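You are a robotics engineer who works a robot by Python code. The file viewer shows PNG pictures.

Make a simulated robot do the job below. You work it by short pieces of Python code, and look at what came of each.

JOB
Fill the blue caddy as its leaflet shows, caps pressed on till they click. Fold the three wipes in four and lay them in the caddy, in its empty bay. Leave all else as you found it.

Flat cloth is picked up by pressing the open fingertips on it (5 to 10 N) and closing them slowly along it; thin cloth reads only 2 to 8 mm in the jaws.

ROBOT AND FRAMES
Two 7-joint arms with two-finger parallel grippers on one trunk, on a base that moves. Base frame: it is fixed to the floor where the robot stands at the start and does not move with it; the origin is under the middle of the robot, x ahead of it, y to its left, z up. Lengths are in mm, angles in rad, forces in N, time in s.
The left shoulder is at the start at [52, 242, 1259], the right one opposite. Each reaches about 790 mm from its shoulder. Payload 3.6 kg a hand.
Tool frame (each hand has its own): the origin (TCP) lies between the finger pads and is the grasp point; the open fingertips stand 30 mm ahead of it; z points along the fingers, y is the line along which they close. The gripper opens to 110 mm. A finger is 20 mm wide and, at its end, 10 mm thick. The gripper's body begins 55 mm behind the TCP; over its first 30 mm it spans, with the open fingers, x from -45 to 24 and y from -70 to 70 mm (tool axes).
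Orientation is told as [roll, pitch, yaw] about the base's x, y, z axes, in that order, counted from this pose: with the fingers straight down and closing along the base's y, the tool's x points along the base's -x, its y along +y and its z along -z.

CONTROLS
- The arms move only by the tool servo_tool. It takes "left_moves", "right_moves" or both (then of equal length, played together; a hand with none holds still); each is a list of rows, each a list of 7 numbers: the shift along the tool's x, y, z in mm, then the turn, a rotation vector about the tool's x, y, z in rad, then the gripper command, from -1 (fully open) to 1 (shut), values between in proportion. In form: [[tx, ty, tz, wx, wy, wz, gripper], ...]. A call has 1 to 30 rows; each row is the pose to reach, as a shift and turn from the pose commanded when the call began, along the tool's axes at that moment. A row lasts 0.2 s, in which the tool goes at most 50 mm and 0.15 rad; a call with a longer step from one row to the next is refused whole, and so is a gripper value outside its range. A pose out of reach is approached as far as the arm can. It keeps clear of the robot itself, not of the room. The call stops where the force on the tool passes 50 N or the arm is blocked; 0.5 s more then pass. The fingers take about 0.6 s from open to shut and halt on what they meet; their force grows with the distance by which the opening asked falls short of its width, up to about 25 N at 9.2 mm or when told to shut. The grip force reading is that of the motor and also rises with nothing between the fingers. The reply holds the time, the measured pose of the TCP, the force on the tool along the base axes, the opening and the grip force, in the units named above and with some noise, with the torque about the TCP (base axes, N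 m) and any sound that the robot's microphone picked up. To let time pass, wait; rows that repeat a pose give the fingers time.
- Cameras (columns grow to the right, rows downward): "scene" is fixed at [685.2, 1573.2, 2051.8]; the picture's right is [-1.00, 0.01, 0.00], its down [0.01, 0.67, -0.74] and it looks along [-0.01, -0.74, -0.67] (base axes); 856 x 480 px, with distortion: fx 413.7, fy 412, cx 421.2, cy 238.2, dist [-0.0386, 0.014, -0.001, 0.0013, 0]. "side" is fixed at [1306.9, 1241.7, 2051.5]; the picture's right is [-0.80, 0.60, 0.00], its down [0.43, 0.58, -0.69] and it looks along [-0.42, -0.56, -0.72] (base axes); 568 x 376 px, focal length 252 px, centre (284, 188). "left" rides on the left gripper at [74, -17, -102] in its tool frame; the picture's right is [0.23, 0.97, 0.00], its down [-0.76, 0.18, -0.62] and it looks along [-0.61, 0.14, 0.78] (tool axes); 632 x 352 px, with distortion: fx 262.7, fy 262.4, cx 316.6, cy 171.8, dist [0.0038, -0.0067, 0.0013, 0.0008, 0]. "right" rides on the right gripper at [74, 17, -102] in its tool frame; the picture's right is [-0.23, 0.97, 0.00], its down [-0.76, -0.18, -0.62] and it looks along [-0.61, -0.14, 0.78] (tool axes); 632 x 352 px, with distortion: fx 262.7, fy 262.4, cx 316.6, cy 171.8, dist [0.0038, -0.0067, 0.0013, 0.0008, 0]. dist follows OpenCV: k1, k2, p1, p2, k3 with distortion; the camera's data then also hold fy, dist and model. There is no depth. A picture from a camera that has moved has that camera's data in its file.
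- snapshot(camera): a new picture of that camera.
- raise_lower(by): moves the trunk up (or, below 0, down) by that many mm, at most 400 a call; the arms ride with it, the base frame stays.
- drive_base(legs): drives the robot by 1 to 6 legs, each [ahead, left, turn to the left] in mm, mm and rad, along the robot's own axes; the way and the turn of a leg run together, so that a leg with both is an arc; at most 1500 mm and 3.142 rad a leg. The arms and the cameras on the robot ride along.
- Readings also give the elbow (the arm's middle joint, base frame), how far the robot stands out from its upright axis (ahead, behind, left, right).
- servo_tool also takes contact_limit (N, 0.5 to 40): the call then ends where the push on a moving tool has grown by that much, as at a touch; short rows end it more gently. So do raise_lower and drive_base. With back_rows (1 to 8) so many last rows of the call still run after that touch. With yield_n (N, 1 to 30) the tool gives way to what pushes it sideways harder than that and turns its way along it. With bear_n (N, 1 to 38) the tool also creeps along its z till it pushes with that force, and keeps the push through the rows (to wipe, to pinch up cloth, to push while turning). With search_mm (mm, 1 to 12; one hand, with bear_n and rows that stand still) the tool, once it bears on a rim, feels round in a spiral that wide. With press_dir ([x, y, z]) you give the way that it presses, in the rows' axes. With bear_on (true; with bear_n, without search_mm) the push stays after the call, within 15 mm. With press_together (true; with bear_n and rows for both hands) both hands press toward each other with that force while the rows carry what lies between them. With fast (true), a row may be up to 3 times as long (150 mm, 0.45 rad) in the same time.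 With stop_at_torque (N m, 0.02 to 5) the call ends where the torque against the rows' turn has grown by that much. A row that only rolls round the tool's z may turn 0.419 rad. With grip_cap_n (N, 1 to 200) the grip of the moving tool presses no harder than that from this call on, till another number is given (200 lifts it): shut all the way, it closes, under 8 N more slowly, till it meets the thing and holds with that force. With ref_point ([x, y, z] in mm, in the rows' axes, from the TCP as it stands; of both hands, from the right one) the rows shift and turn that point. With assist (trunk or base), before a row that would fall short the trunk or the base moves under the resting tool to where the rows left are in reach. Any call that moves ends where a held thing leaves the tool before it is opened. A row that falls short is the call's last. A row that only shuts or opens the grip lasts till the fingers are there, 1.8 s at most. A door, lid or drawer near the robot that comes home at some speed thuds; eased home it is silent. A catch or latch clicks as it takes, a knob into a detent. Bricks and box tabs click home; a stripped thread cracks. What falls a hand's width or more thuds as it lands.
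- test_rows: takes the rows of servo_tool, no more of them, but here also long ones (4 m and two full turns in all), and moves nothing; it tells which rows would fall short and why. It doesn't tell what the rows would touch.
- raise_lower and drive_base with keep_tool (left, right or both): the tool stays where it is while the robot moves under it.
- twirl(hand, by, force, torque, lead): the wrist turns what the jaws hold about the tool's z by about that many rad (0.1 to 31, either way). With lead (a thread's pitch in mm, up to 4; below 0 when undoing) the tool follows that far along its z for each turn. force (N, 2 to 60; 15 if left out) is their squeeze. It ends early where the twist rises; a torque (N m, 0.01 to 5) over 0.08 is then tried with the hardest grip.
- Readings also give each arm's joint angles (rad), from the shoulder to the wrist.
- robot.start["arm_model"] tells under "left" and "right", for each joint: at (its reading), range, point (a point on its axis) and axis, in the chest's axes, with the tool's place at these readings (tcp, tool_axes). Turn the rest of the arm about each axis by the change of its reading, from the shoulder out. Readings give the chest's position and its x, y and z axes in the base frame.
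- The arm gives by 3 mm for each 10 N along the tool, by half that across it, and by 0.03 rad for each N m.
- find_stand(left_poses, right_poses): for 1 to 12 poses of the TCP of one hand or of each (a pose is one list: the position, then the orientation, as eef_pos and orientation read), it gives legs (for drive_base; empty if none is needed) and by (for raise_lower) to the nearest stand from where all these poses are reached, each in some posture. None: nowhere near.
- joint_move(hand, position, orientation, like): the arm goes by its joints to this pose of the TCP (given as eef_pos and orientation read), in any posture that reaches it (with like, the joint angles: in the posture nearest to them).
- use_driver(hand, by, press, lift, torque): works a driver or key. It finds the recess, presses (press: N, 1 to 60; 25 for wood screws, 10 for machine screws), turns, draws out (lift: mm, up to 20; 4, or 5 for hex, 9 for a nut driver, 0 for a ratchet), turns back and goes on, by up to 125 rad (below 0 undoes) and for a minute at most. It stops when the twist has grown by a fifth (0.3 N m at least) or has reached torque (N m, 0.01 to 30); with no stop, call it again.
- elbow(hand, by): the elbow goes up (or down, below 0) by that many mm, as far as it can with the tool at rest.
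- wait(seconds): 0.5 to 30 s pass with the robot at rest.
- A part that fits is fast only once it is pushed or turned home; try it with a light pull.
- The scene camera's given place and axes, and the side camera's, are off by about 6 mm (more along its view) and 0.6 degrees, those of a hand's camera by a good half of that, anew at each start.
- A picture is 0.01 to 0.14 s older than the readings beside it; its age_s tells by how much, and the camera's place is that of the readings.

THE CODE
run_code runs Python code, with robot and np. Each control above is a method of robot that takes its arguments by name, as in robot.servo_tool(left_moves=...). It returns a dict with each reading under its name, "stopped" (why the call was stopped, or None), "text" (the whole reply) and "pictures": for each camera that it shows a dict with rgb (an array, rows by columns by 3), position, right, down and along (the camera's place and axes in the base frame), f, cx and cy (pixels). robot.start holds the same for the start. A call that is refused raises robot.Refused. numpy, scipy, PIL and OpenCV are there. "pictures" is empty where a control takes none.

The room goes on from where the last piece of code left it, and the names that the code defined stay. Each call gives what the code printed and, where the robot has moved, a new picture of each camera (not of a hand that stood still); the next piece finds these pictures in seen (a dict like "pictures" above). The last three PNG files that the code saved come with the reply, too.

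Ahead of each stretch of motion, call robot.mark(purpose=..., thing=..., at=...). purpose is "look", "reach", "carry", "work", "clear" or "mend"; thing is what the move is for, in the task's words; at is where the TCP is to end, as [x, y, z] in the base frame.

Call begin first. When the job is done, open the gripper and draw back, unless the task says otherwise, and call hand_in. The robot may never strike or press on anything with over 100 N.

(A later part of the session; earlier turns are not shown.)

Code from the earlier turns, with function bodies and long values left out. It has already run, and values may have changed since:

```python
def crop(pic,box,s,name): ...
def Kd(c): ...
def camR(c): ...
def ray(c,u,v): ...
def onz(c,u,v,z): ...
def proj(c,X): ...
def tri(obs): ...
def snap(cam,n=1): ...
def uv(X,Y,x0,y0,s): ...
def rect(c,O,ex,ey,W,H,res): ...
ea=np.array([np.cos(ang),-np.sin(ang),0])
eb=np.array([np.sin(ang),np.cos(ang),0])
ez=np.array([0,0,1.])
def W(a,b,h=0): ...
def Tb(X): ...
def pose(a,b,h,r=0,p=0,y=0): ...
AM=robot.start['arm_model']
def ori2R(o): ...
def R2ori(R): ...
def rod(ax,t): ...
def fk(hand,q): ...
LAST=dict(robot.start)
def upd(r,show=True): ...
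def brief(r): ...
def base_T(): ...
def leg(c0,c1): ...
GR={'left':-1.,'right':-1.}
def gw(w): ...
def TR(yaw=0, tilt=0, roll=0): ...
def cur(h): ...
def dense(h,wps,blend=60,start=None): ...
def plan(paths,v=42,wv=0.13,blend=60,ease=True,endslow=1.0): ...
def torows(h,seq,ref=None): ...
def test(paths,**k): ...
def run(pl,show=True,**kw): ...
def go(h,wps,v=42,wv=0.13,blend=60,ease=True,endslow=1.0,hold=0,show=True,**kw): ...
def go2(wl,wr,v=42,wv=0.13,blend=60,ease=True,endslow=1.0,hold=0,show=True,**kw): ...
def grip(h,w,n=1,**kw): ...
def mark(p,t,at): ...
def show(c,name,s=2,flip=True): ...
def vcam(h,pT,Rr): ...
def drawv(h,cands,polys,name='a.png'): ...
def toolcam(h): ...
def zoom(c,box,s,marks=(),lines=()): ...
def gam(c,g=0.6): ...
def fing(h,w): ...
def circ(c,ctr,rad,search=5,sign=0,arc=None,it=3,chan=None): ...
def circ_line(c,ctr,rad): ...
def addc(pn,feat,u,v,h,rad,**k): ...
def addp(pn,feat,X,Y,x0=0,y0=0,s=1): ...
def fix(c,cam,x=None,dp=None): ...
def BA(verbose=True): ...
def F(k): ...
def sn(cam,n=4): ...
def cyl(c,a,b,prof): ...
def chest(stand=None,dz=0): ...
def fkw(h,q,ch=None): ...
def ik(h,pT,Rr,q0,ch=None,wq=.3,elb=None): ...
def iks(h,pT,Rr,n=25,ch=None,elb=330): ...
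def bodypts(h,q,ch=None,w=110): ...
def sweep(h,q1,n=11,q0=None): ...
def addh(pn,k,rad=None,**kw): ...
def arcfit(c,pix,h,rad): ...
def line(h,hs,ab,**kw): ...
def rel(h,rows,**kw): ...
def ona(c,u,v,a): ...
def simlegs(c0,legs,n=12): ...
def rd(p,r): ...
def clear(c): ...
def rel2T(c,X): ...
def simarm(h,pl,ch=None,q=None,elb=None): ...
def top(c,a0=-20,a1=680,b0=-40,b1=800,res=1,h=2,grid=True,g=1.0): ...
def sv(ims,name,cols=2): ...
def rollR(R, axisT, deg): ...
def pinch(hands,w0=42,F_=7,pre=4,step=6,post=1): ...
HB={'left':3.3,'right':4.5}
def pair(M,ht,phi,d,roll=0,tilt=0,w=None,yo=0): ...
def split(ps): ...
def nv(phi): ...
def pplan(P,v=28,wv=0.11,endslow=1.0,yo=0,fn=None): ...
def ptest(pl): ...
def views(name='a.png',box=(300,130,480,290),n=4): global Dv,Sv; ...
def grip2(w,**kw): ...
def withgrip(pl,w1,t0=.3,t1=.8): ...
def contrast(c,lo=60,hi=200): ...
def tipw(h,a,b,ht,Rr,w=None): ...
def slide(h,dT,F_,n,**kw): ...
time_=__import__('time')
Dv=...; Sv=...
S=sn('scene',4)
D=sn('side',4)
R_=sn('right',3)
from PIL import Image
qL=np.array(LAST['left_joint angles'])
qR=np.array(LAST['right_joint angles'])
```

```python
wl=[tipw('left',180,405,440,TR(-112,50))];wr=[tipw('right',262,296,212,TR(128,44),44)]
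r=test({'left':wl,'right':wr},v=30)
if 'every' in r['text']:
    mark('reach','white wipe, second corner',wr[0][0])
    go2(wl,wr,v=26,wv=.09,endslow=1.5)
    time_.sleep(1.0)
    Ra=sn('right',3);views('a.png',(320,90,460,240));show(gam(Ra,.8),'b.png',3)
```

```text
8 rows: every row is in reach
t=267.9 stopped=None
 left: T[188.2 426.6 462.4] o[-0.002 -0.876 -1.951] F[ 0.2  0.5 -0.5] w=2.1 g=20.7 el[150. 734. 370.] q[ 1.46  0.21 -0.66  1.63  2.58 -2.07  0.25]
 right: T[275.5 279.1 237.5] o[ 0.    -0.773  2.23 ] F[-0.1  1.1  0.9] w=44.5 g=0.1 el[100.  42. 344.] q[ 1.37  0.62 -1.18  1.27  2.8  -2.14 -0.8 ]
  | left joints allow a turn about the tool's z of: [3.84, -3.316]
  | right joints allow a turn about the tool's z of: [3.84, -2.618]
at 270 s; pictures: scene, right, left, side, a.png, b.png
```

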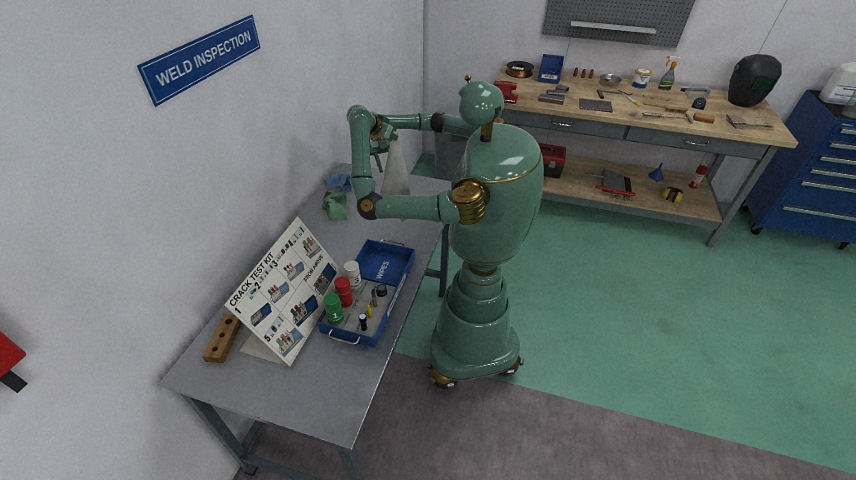

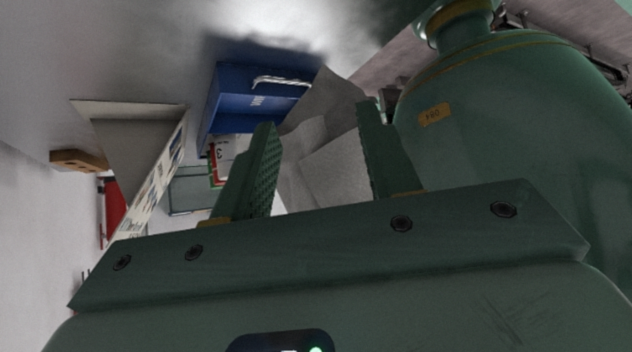

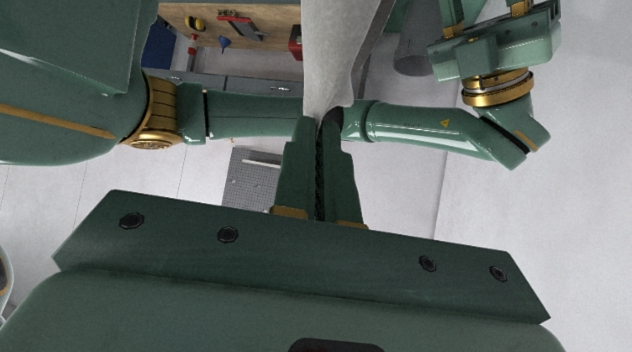

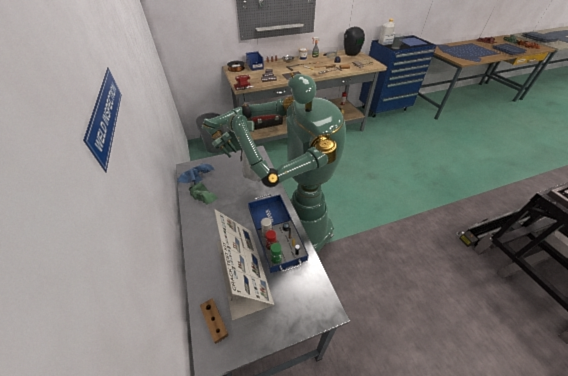

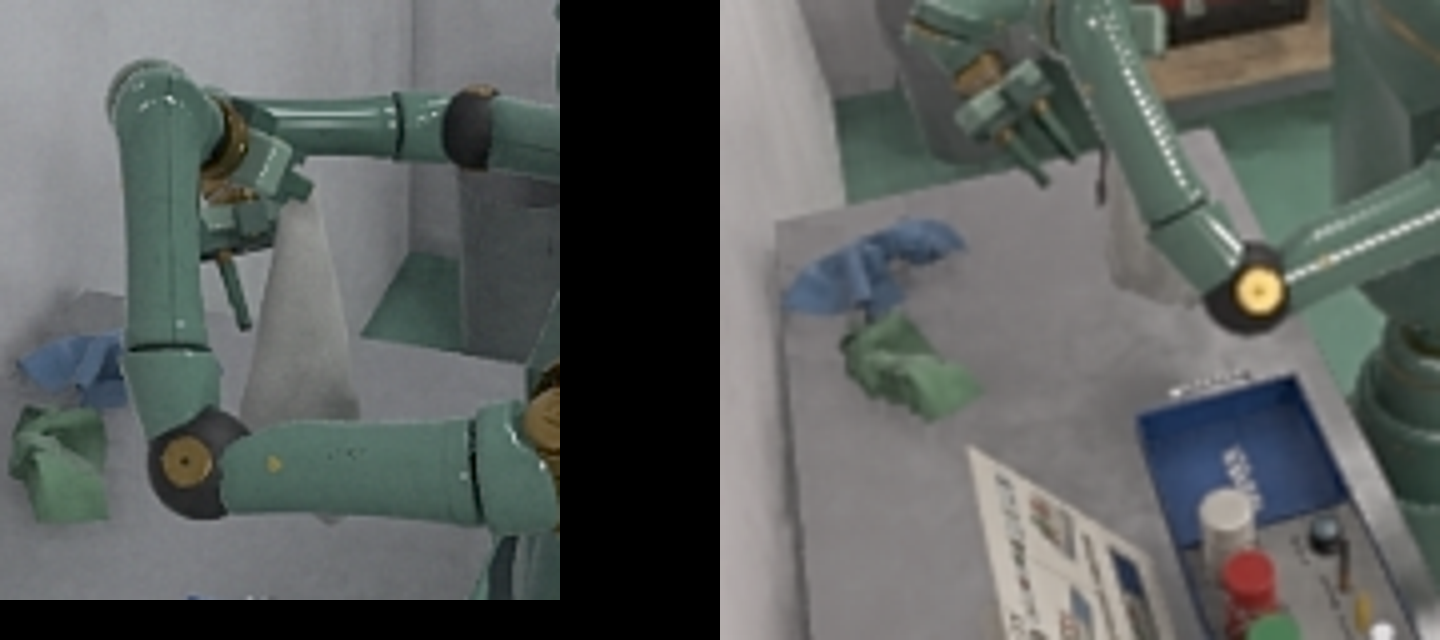

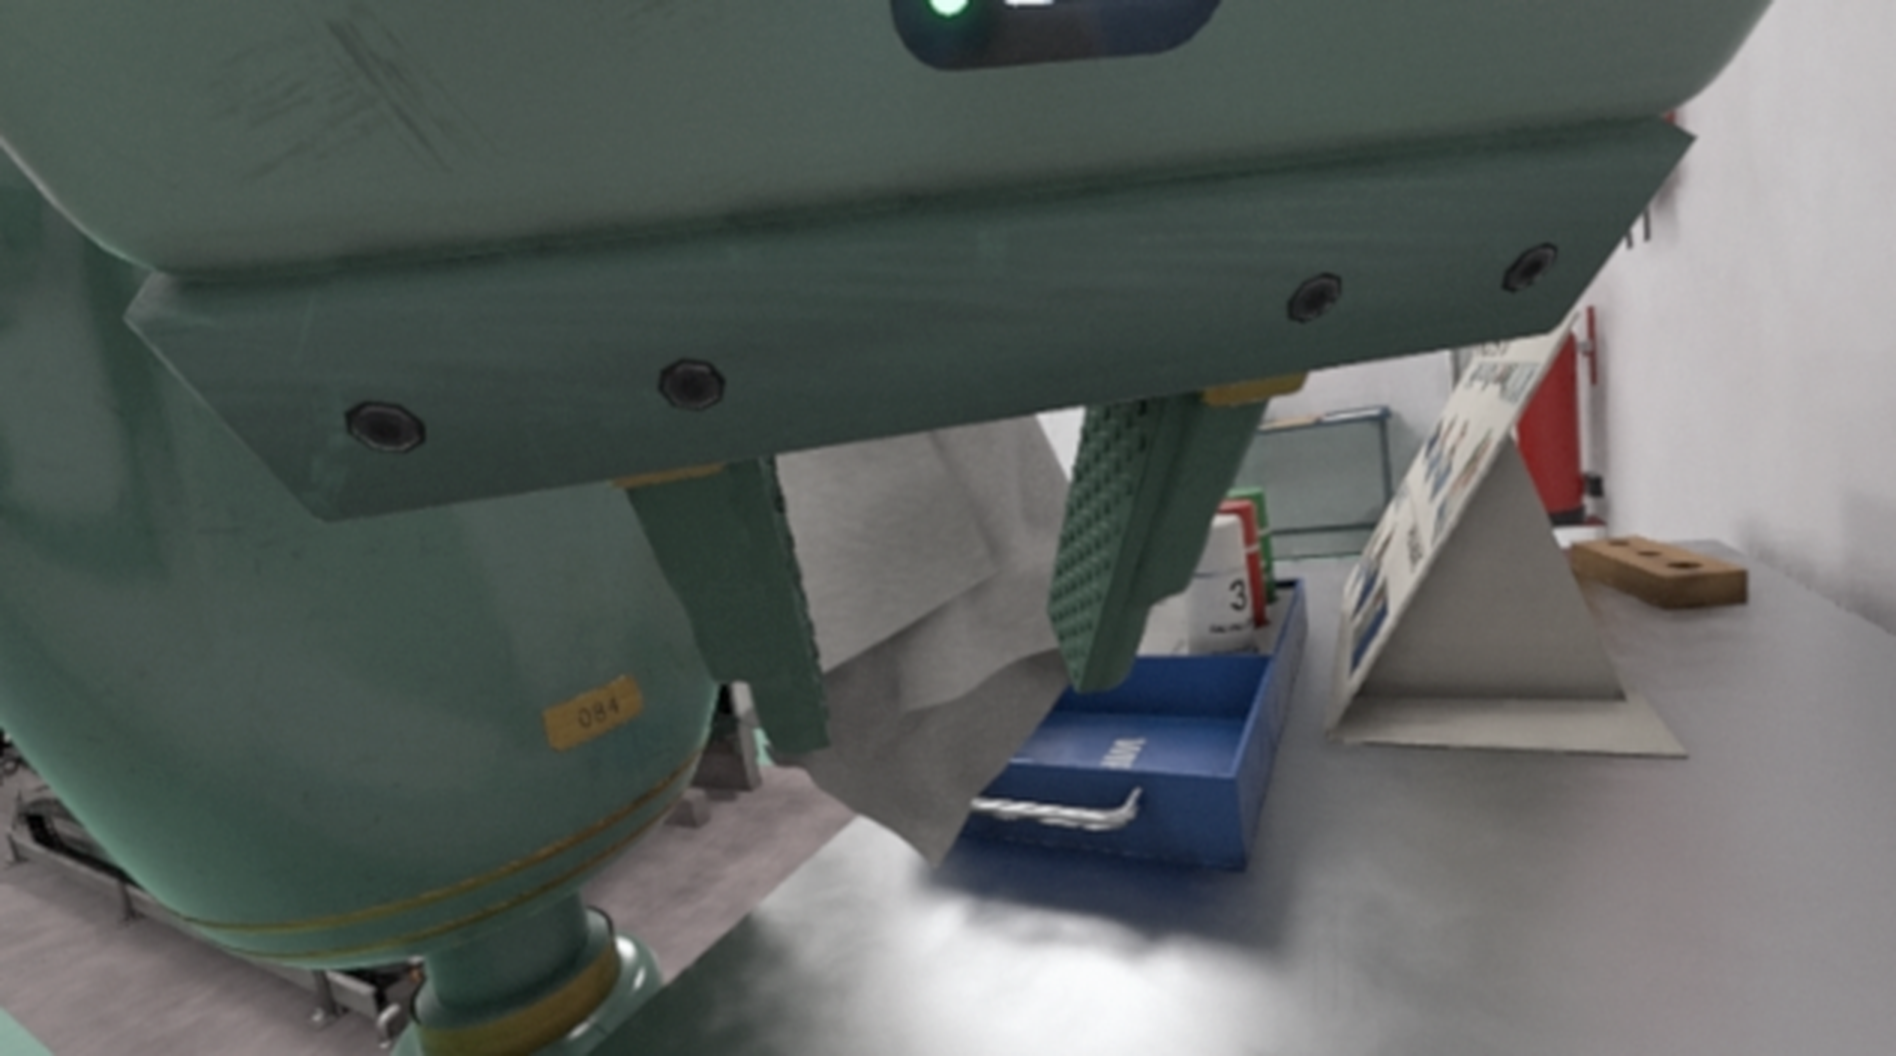

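```python
def unflip(X,Y,s=3,w=632,h=352): return (w-1-((X+.5)/s-.5), h-1-((Y+.5)/s-.5))
u1=unflip(1000,572);u2=uv(1102-720,205,165,120,5)
X,e=tri([(Ra,*u1),(Dv,*u2)]);print(Tb(X).round(1),e)
im=zoom(contrast(Ra,70,170),(255,50,385,215),7)[::-1,::-1]
o,r=ray(Ra,*u1);ln=proj(Dv,[o+r*t for t in (120,260)])
im2=zoom(contrast(Dv,30,190),(215,125,275,190),15,lines=[ln])
sv([im,im2],'a.png')
print([Tb(o+r*t).round() for t in (120,160,200,260)])
```

```text
[234. 379. 218.] [1.9017057162145221, 1.901705716214643]
[array([284., 280., 238.]), array([267., 315., 231.]), array([249., 351., 223.]), array([224., 404., 212.])]
at 270 s; pictures: a.png
```

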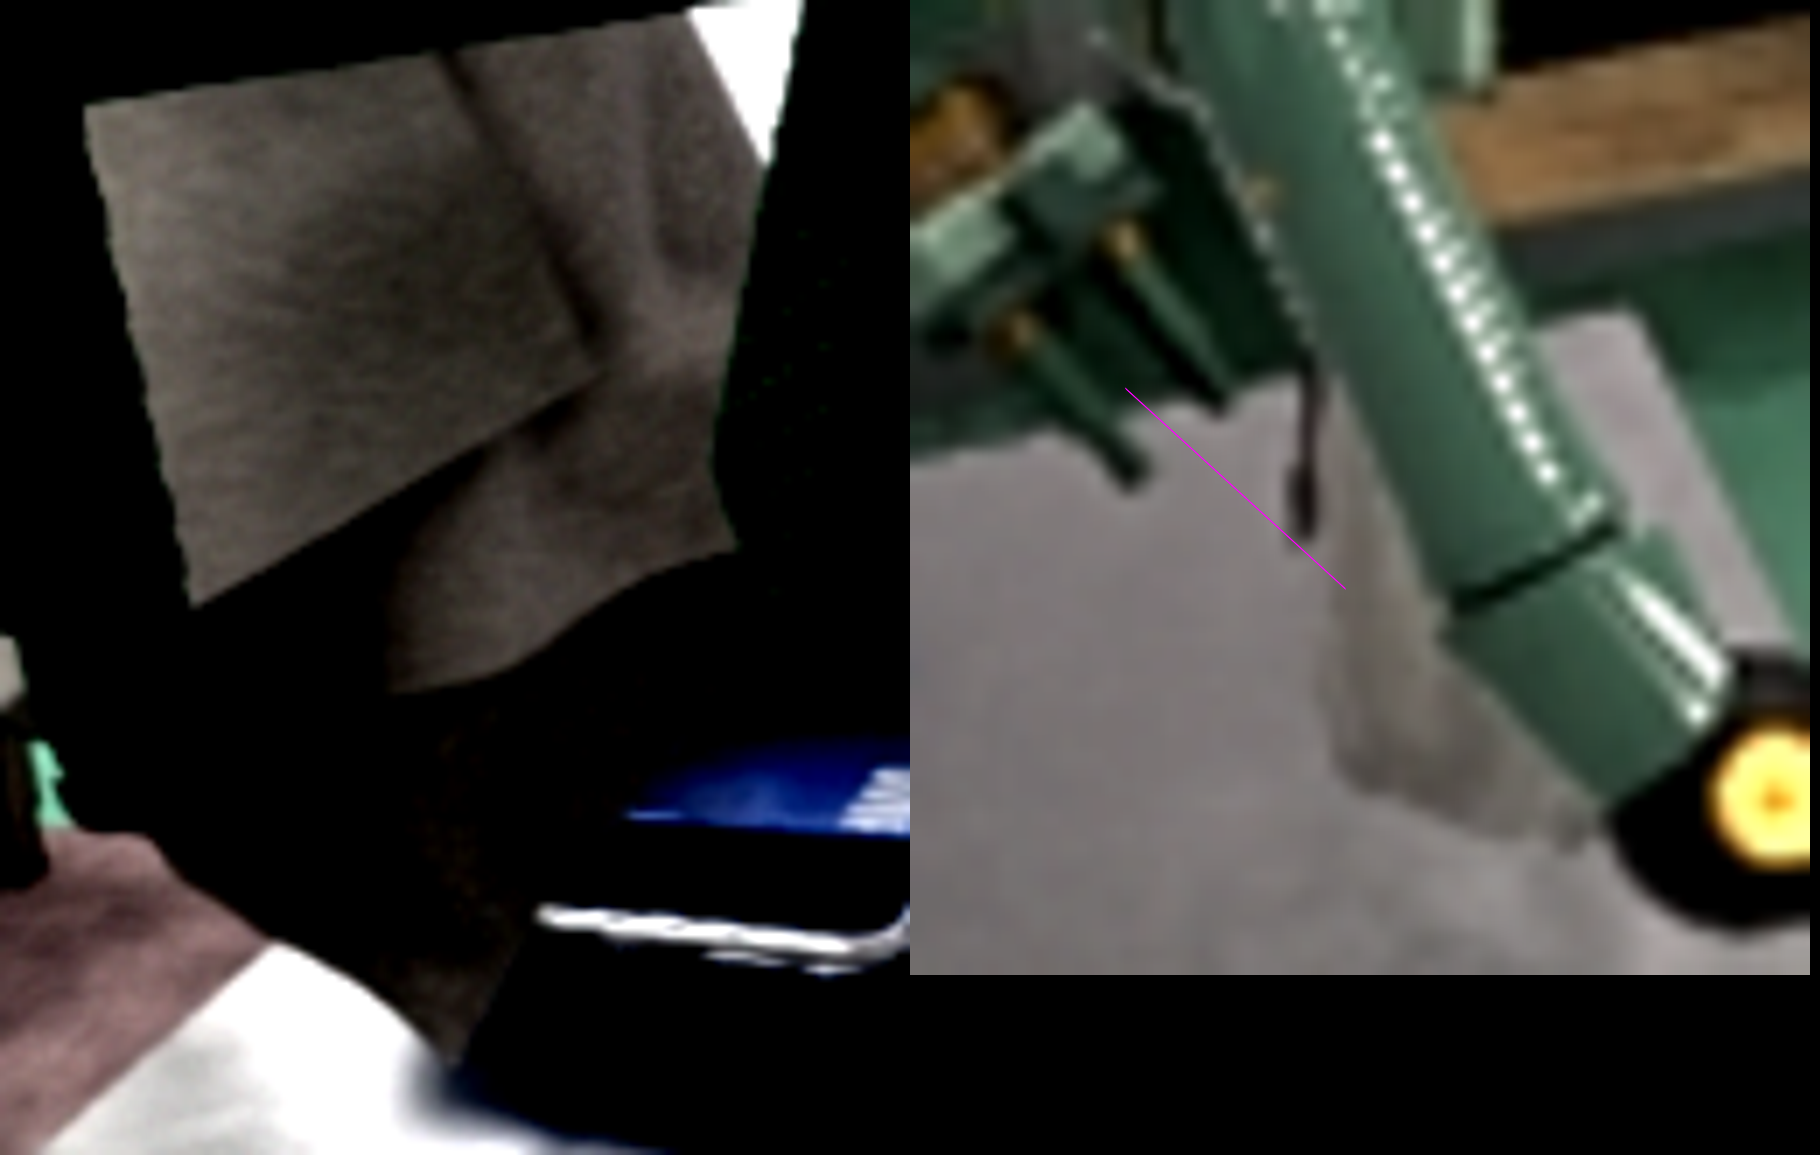

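```python
def zf(X,Y): # flipped zoom of box (255,50,385,215) x7
    return uv(130*7-1-X,165*7-1-Y,255,50,7)
def planeN(c,p,q): return np.cross(ray(c,*p)[1],ray(c,*q)[1])
TT=lambda v:np.array([v@ea,v@eb,v[2]])
n1=planeN(Ra,zf(600,375),zf(437,55));n2=planeN(Dv,uv(1295-910,540,215,125,15),uv(1305-910,360,215,125,15));n3=planeN(Ra,zf(600,375),zf(190,605))
e1=np.cross(n1,n2);e1/=np.linalg.norm(e1)*np.sign(e1[2]);print('e1',TT(e1).round(2))
for e in (e1,(W(180,405,440)-X)/np.linalg.norm(W(180,405,440)-X)):
    e2=np.cross(n3,e);e2/=np.linalg.norm(e2)*-np.sign(e2@ea);print('e2',TT(e2).round(2),'normal',TT(np.cross(e,e2)).round(2))
Xf,e=tri([(Ra,*zf(900,480)),(Dv,*uv(1335-910,770,215,125,15))]);print('far',Tb(Xf).round(),e)
Xb,e=tri([(Ra,*zf(455,1065)),(Sv,*uv(330,524,320,90,4))]);print('bottom',Tb(Xb).round(),e)
La=sn('left',3)
sv([zoom(contrast(La,60,220),(270,0,420,140),6), zoom(contrast(Sv,60,190),(370,125,425,230),9)],'a.png')
```

```text
e1 [-0.23 -0.23  0.95]
e2 [-0.74 -0.6  -0.32] normal [ 0.64 -0.77 -0.03]
e2 [-0.51  0.83 -0.22] normal [-0.83 -0.55 -0.14]
far [246. 468. 177.] [1.5397569566741676, 1.5397569566738756]
bottom [152. 442.  73.] [1.6219622622482186, 1.6219622622484562]
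at 270 s; pictures: a.png
```

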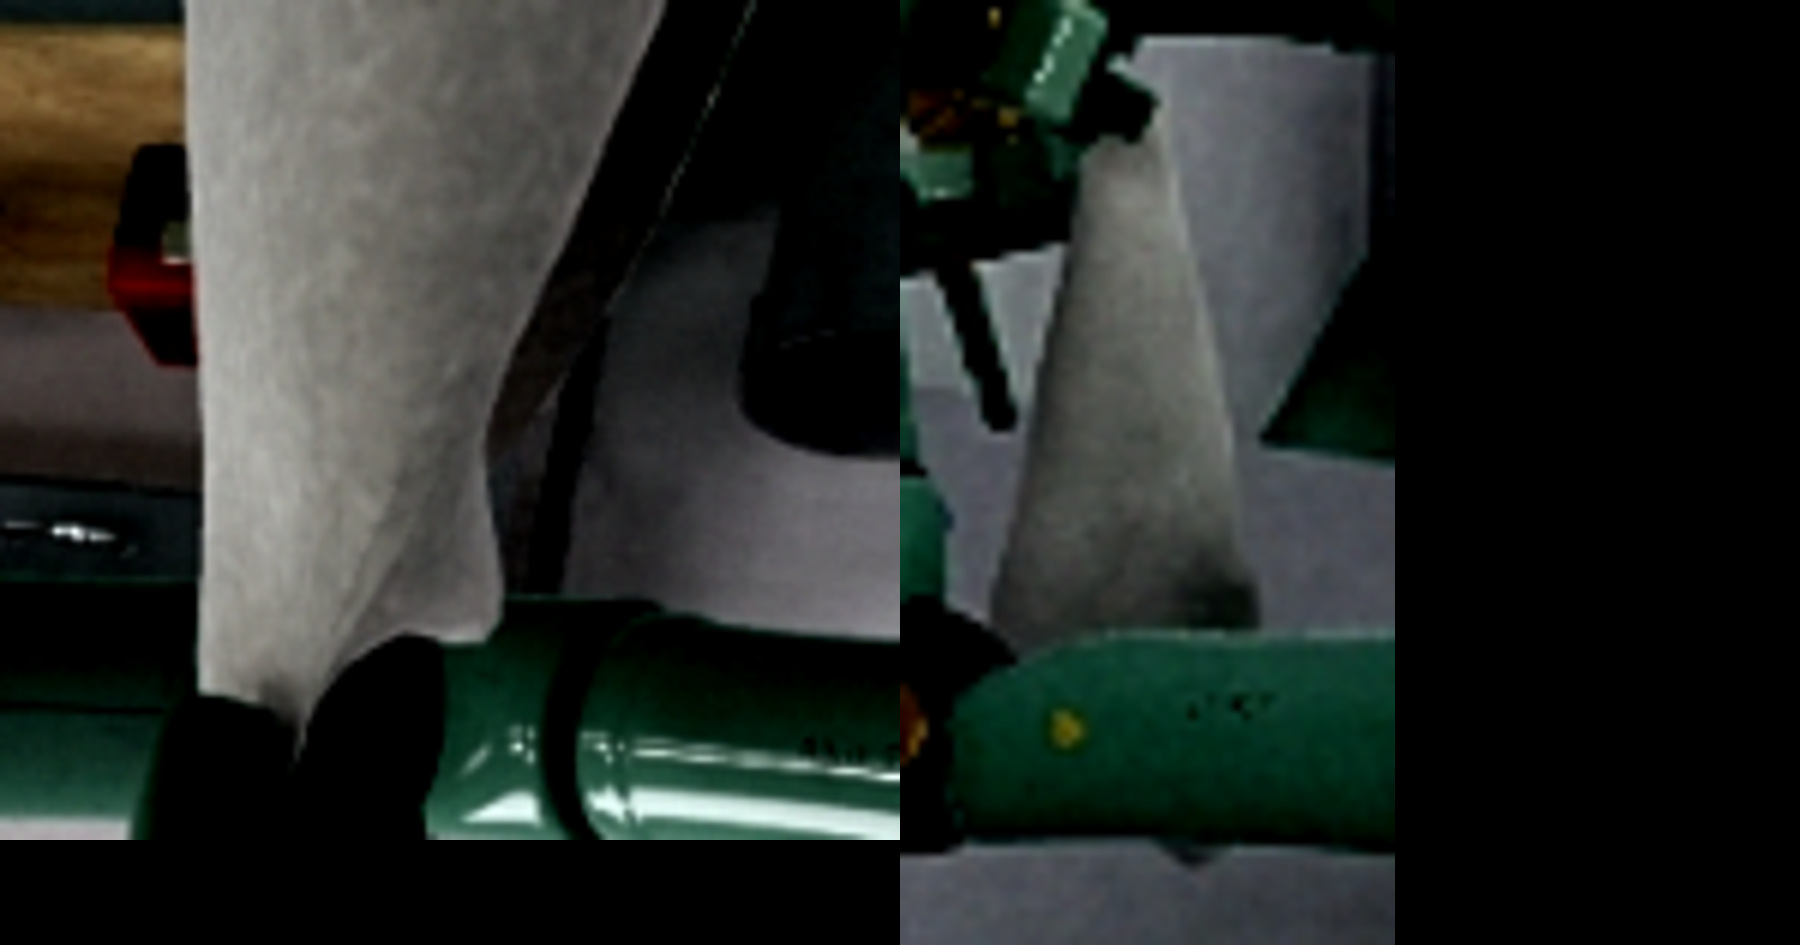

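```python
qR=np.array(LAST['right_joint angles'])
def Rzy(zT,yT):
    z=ea*zT[0]+eb*zT[1]+ez*zT[2];z/=np.linalg.norm(z);y=ea*yT[0]+eb*yT[1]+ez*yT[2];y-=z*(y@z);y/=np.linalg.norm(y);return np.c_[np.cross(y,z),y,z]
print(TT(cur('right')[1][:,1]).round(2))
def zdir(yaw,tilt): y,t=np.radians([yaw,tilt]);return np.array([np.cos(y)*np.sin(t),np.sin(y)*np.sin(t),-np.cos(t)])
for yaw,tilt in [(140,45),(150,40),(150,45),(160,30),(160,35),(160,40),(170,30),(180,20),(180,25)]:
    Rr=Rzy(zdir(yaw,tilt),(0.17,-0.98,0));p=tipw('right',222,376,205,Rr)
    q,e=ik('right',p[0],Rr,qR,wq=.1)
    print(yaw,tilt,round(e),q.round(2),Tb(fkw('right',q)[2][3]).round(),'z.n',round(zdir(yaw,tilt)@[.17,-.98,0],2));test({'right':[p]})
```

```text
[-0.79 -0.61  0.  ]
140 45 0 [ 1.25  0.41 -1.01  1.33  2.77 -2.32 -1.31] [118. 102. 305.] z.n -0.54
9 rows: every row is in reach
150 40 0 [ 1.34  0.36 -1.13  1.29  2.82 -2.4  -1.27] [130. 117. 328.] z.n -0.41
9 rows: every row is in reach
150 45 10 [ 1.33  0.36 -1.14  1.25  2.84 -2.37 -1.28] [129. 117. 323.] z.n -0.45
8 rows: right hand would fall short: row 5, 6, 7, 8 (row 5: joint 5 at its end (1 is at the shoulder); short by 6.0 mm and 0.052 rad; another posture of the arm reaches the last pose; with assist the robot looks for a place from which the rows are in reach)
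160 30 0 [ 1.43  0.34 -1.23  1.36  2.74 -2.4  -1.26] [137. 124. 350.] z.n -0.25
10 rows: every row is in reach
160 35 0 [ 1.44  0.33 -1.26  1.28  2.83 -2.42 -1.27] [139. 129. 352.] z.n -0.28
9 rows: every row is in reach
160 40 15 [ 1.42  0.33 -1.28  1.25  2.84 -2.38 -1.3 ] [138. 128. 347.] z.n -0.32
9 rows: right hand would fall short: row 4, 5, 6, 7, 8, 9 (row 4: joint 5 at its end (1 is at the shoulder); short by 4.0 mm and 0.035 rad; another posture of the arm reaches the last pose; with assist the robot looks for a place from which the rows are in reach)
170 30 0 [ 1.5   0.3  -1.34  1.3   2.81 -2.44 -1.24] [144. 138. 367.] z.n -0.17
10 rows: every row is in reach
180 20 0 [ 1.52  0.31 -1.34  1.45  2.65 -2.41 -1.2 ] [144. 134. 373.] z.n -0.06
11 rows: every row is in reach
180 25 0 [ 1.53  0.28 -1.37  1.35  2.76 -2.45 -1.21] [146. 143. 376.] z.n -0.07
10 rows: every row is in reach
at 270 s; pictures: scene, side
```

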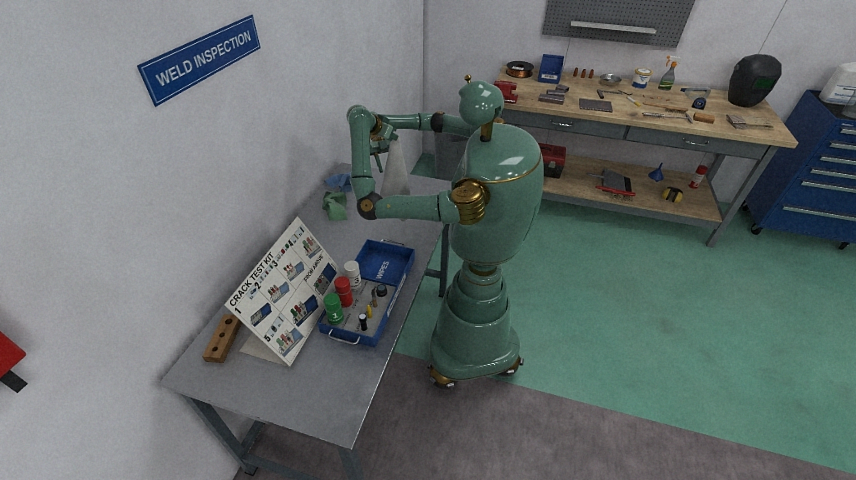

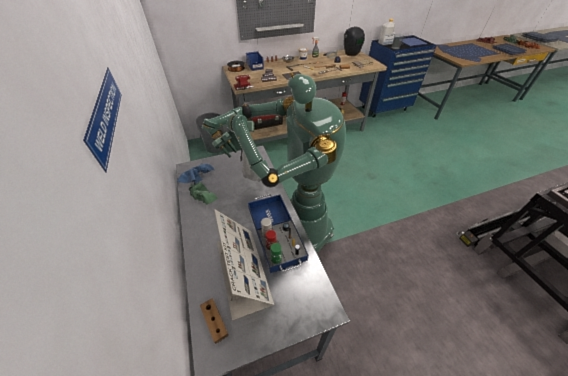

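```python
Rg=Rzy(zdir(160,33),(0.1,-1,0))
p=tipw('right',268,374,208,Rg,48)
r=test({'right':[p]})
if 'every' in r['text']:
    mark('reach','white wipe, second corner',p[0])
    go('right',[p],v=30,wv=.12)
    Rb=sn('right',3);views('a.png',(320,90,460,240))
    pp=proj(Rb,[X])[0];o,r=ray(Ra,*u1)
    im=zoom(gam(Rb,.8),(200,0,440,230),5,marks=[pp],lines=[proj(Rb,[o+r*t for t in (190,260)])])[::-1,::-1]
    Image.fromarray(im).save('b.png')
```

```text
9 rows: every row is in reach
t=272.1 stopped=None
 left: T[188.3 426.9 462.2] o[-0.003 -0.878 -1.951] F[ 0.3  0.5 -0.2] w=2.1 g=19.9 el[150. 731. 368.] q[ 1.45  0.2  -0.65  1.63  2.58 -2.09  0.26]
 right: T[283.  369.1 237.4] o[-0.234 -0.525 -3.041] F[0.6 0.5 0.4] w=47.7 g=0.1 el[148. 162. 369.] q[ 1.5   0.22 -1.28  1.    2.83 -2.52 -1.31]
  | right joints allow a turn about the tool's z of: [4.363, -1.92]
at 272 s; pictures: scene, right, side, a.png, b.png
```

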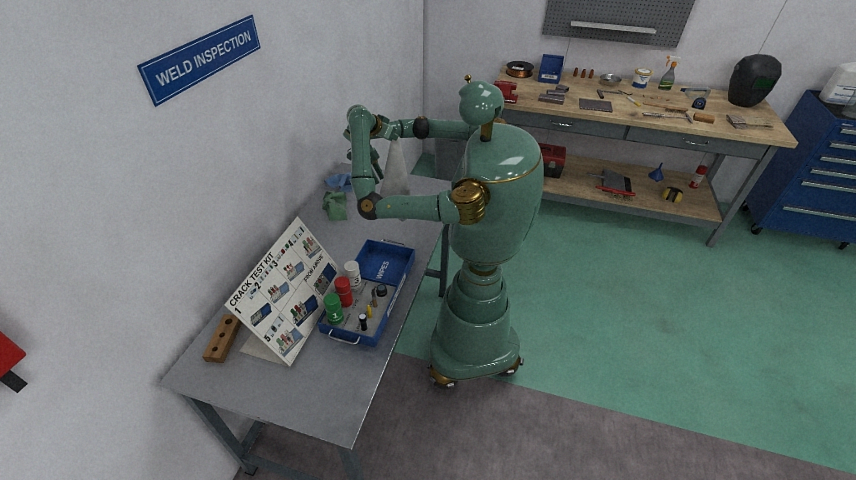

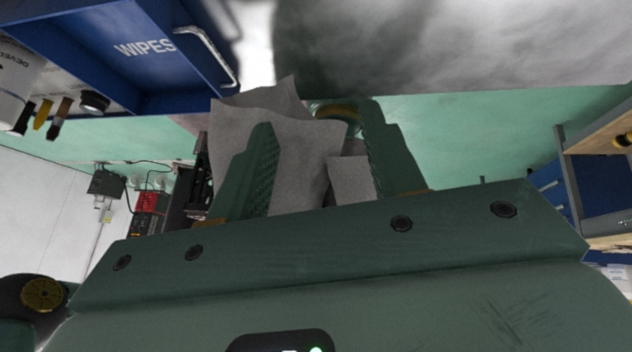

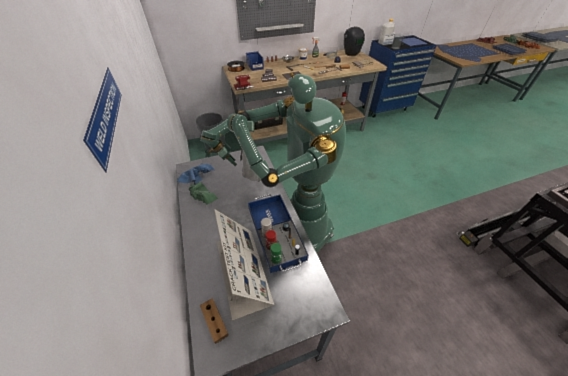

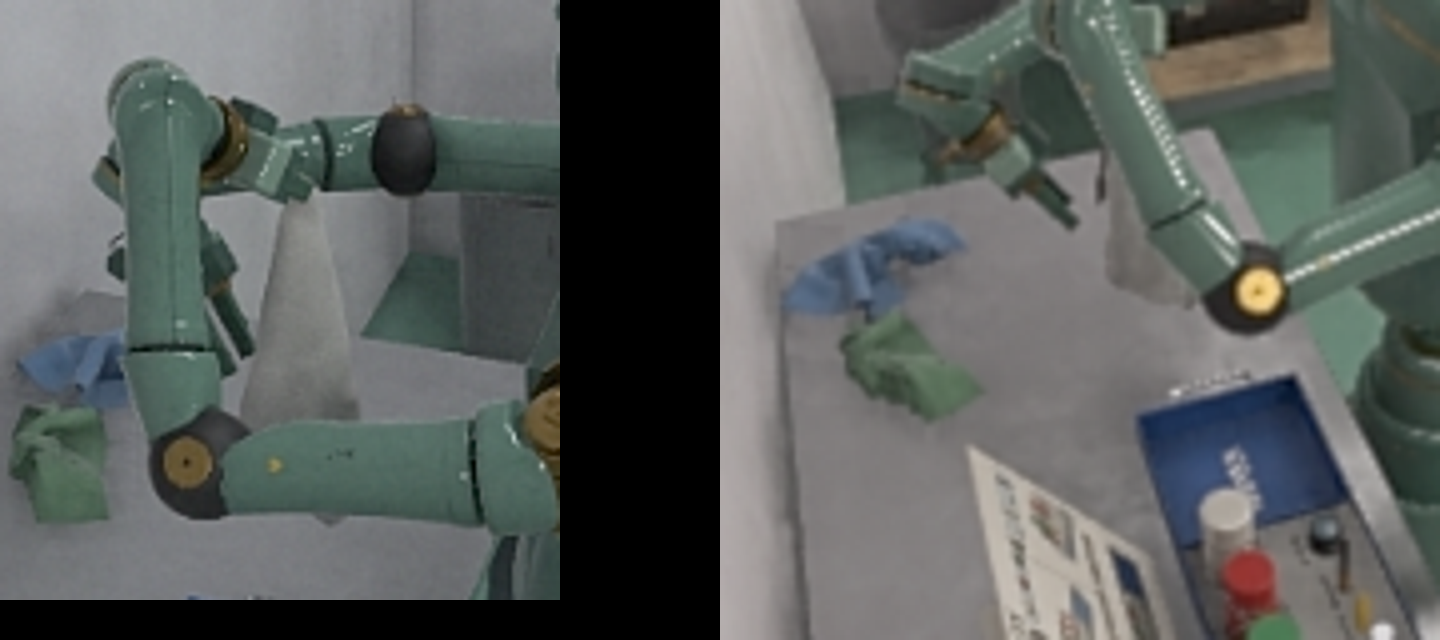

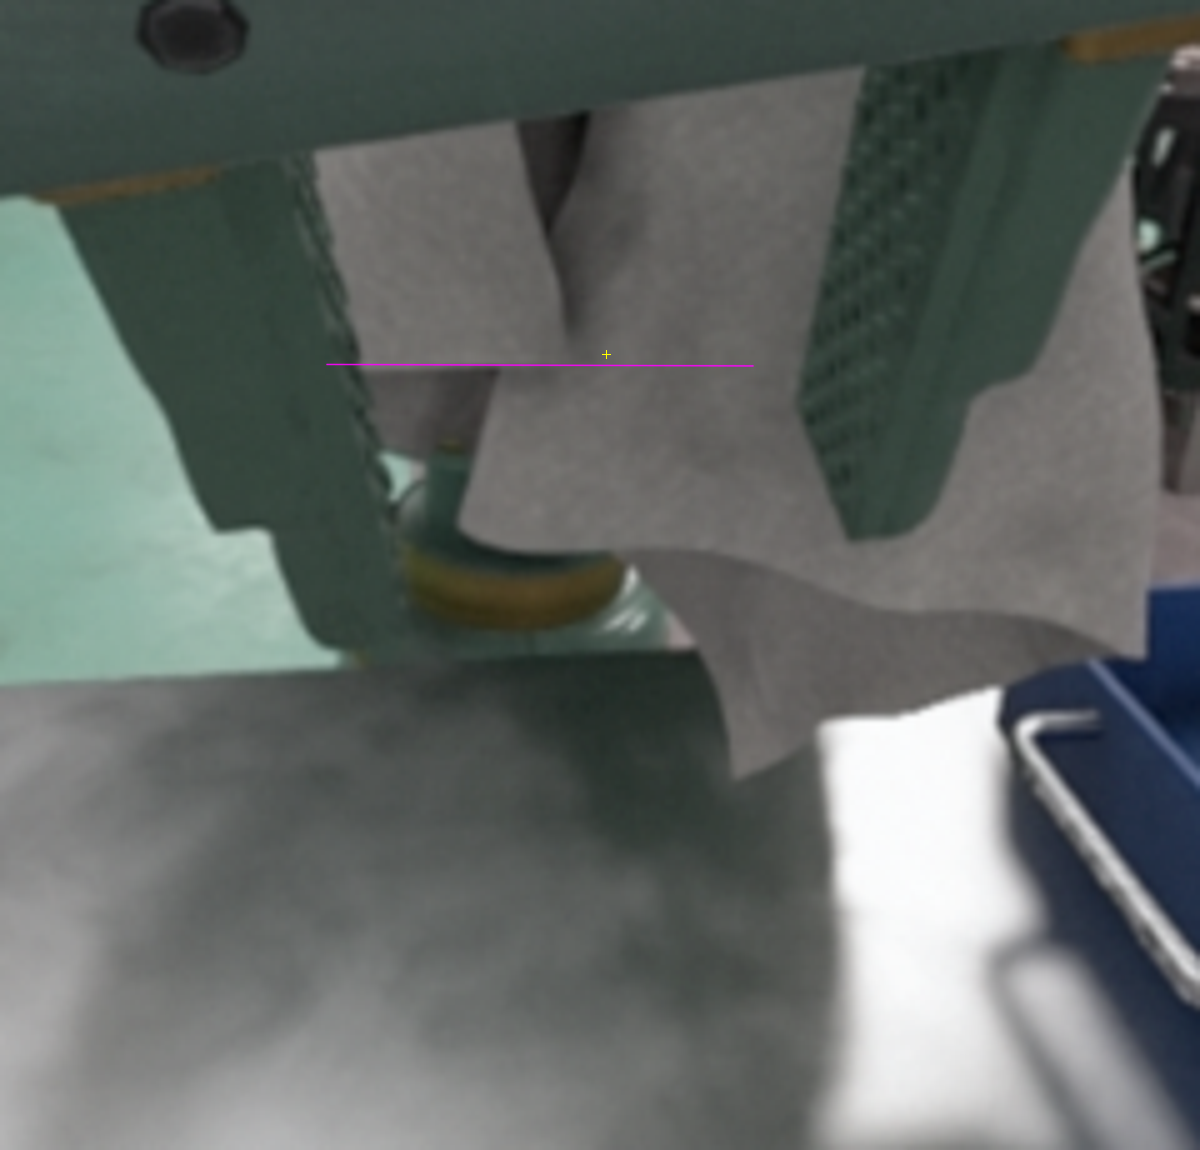

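```python
def zg(X,Y): return uv(240*5-1-X,230*5-1-Y,200,0,5)
X,e=tri([(Ra,*zf(600,375)),(Rb,*zg(568,366))]);print(Tb(X).round(1),e)
def edge(ca,pa,qa,cb,pb,qb):
    d=np.cross(planeN(ca,pa,qa),planeN(cb,pb,qb));return d/np.linalg.norm(d)
print('upper',TT(edge(Ra,zf(600,375),zf(437,55),Rb,zg(568,366),zg(520,120))).round(2))
print('lower',TT(edge(Ra,zf(600,375),zf(190,605),Rb,zg(568,366),zg(362,372))).round(2), np.degrees(np.arccos(abs(planeN(Ra,zf(600,375),zf(190,605))@planeN(Rb,zg(568,366),zg(362,372)))/np.linalg.norm(planeN(Ra,zf(600,375),zf(190,605)))/np.linalg.norm(planeN(Rb,zg(568,366),zg(362,372))))))
Xf,e=tri([(Rb,*zg(1145,658)),(Dv,*uv(1335-910,770,215,125,15))]);print('far',Tb(Xf).round(),e)
Xi,e=tri([(Rb,*zg(460,525)),(Ra,*zf(385,690))]);print('inner fold',Tb(Xi).round(),e)
Xb,e=tri([(Rb,*zg(737,780)),(Ra,*zf(455,1065))]);print('bottom',Tb(Xb).round(),e)
```

```text
[238.2 373.  218.4] [0.2934160929331287, 0.29341609293323273]
upper [-0.23 -0.22  0.95]
lower [0.9  0.19 0.39] 1.3709457632478836
far [247. 464. 173.] [0.11947046769265175, 0.1194704676926272]
inner fold [206. 364. 179.] [1.8377787500086167, 1.837778750008717]
bottom [155. 440.  76.] [0.7968214691622176, 0.7968214691620935]
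at 272 s; pictures: none, as the robot has not moved
```

```python
Rg=Rzy(zdir(165,31),(0.32,-1,0))
p=tipw('right',223,369,207,Rg,42)
r=test({'right':[p]})
if 'every' in r['text']:
    mark('reach','white wipe, second corner',p[0])
    go('right',[p],v=16,wv=.08)
    Rc=sn('right',3);views('a.png',(320,90,460,240))
    im=zoom(gam(Rc,.8),(200,0,440,230),5,marks=[proj(Rc,[X])[0]])[::-1,::-1]
    Image.fromarray(im).save('b.png')
```

```text
3 rows: every row is in reach
t=273.8 stopped=None
 left: T[188.3 426.7 462.4] o[-0.002 -0.876 -1.951] F[ 0.2  0.4 -0.2] w=2.1 g=20.0 el[149. 731. 369.] q[ 1.44  0.2  -0.65  1.64  2.58 -2.09  0.26]
 right: T[238.  364.4 237.8] o[-0.283 -0.466 -2.835] F[0.5 0.7 0.2] w=41.6 g=0.0 el[139. 126. 362.] q[ 1.47  0.34 -1.29  1.32  2.81 -2.44 -1.38]
  | right joints allow a turn about the tool's z of: [4.712, -1.745]
at 275 s; pictures: scene, right, side, a.png, b.png
```

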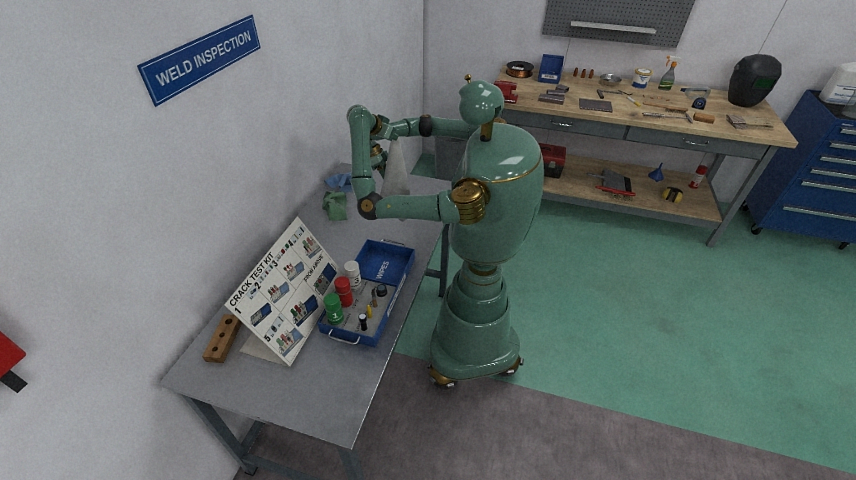

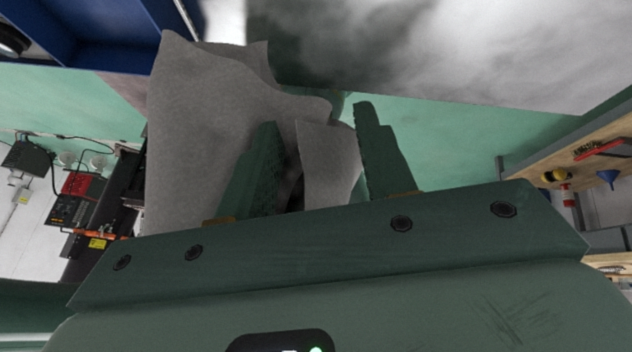

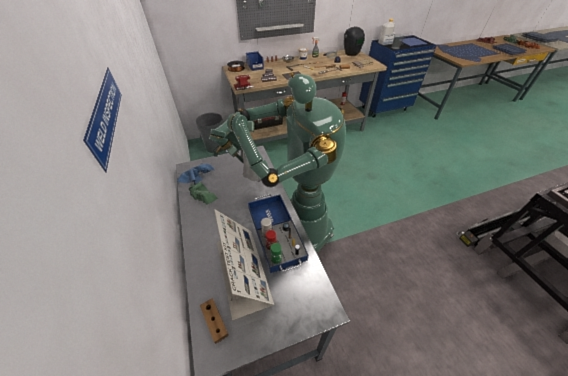

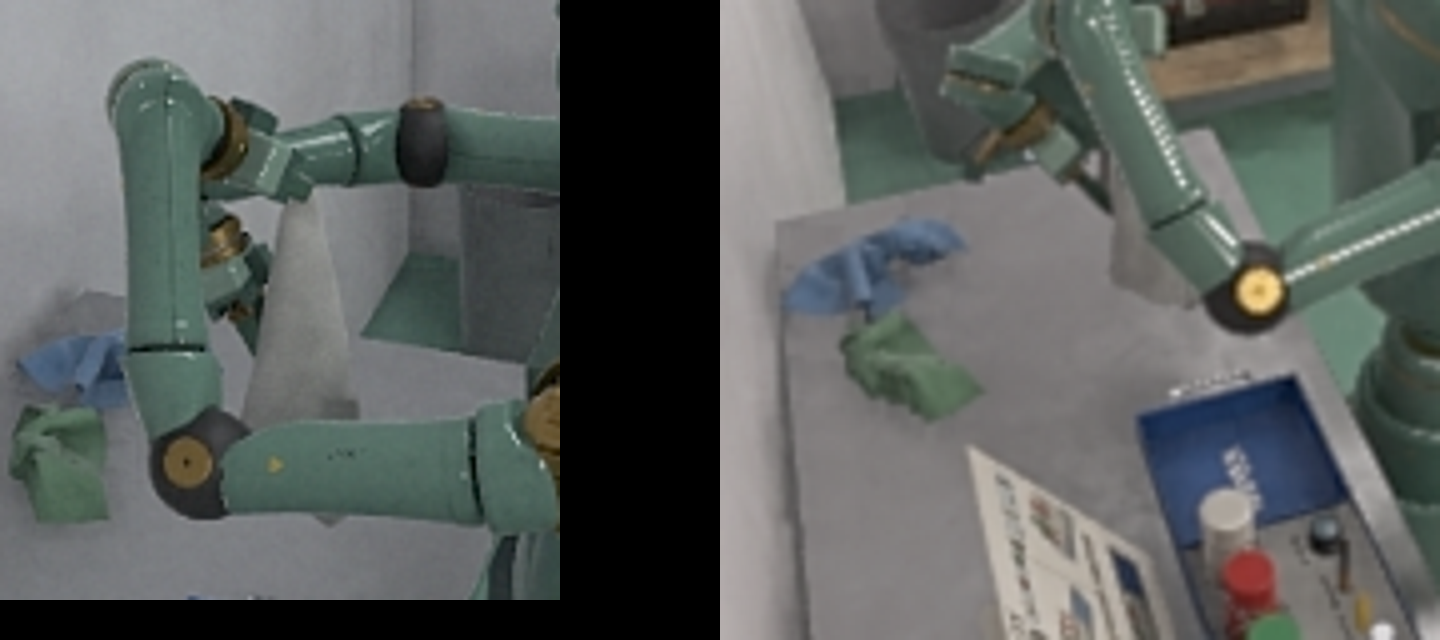

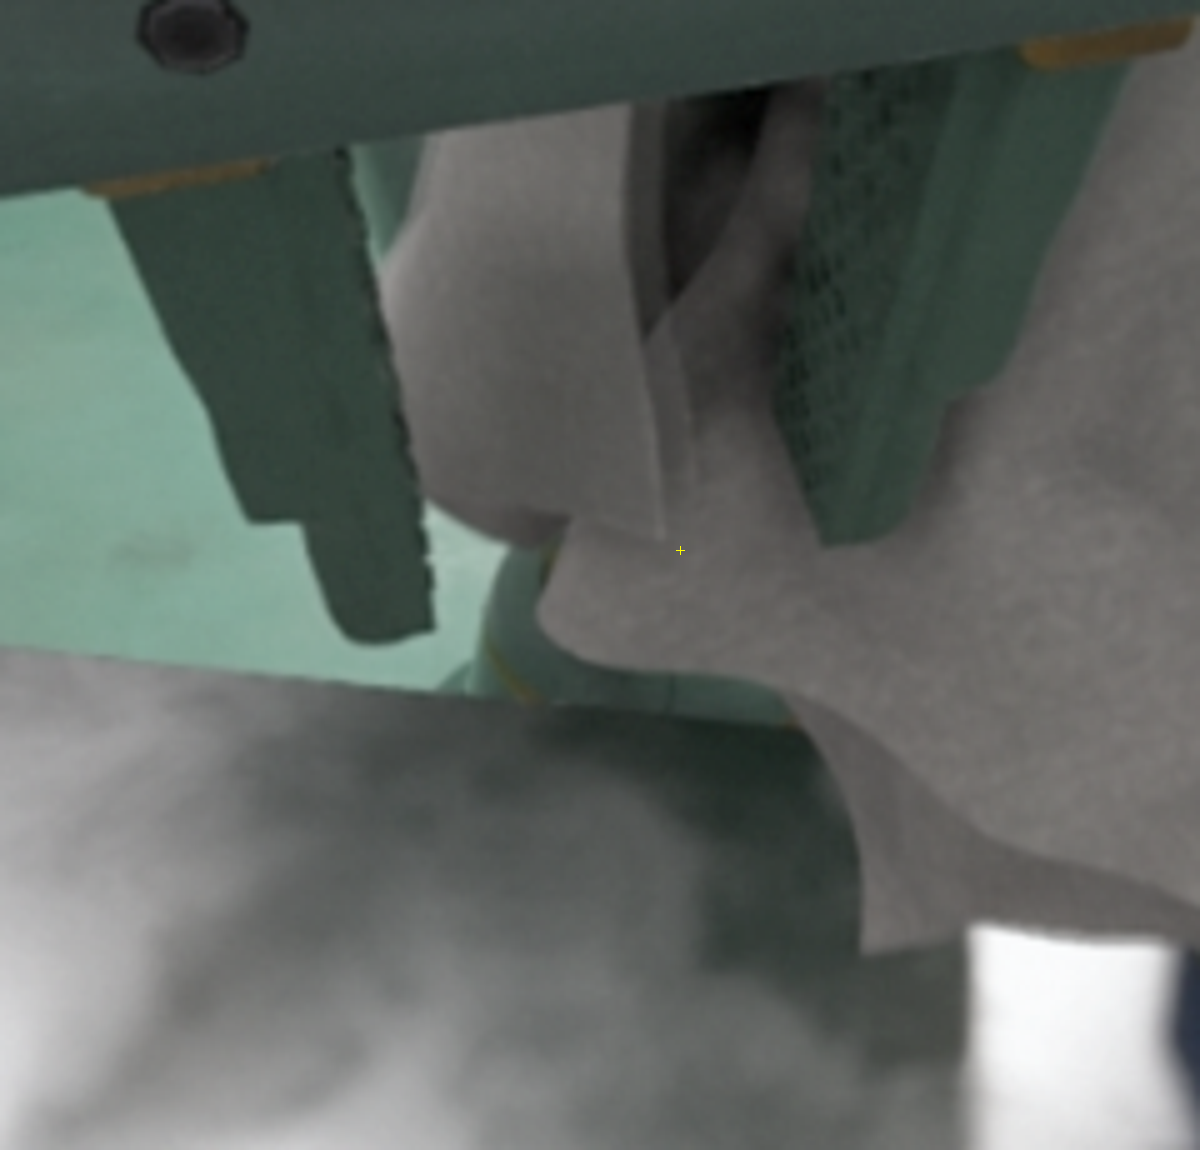

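```python
mark('reach','white wipe, second corner',Tb(cur('right')[0]))
rel('right',[(0,0,0,gw(w)) for w in (30,18,6,0,0)])
Rd=sn('right',3)
Image.fromarray(zoom(gam(Rd,.8),(200,0,440,230),5)[::-1,::-1]).save('b.png')
```

```text
t=276.1 stopped=None
 left: T[188.2 426.7 462.3] o[-0.002 -0.876 -1.951] F[ 0.2  0.4 -0.2] w=2.1 g=20.6 el[149. 731. 369.] q[ 1.44  0.2  -0.65  1.64  2.58 -2.09  0.26]
 right: T[238.9 364.3 237.4] o[-0.283 -0.469 -2.836] F[0.  0.5 0.4] w=1.9 g=25.3 el[140. 127. 362.] q[ 1.47  0.33 -1.3   1.31  2.81 -2.44 -1.38]
  | right joints allow a turn about the tool's z of: [4.712, -1.745]
at 276 s; pictures: scene, right, side, b.png
```

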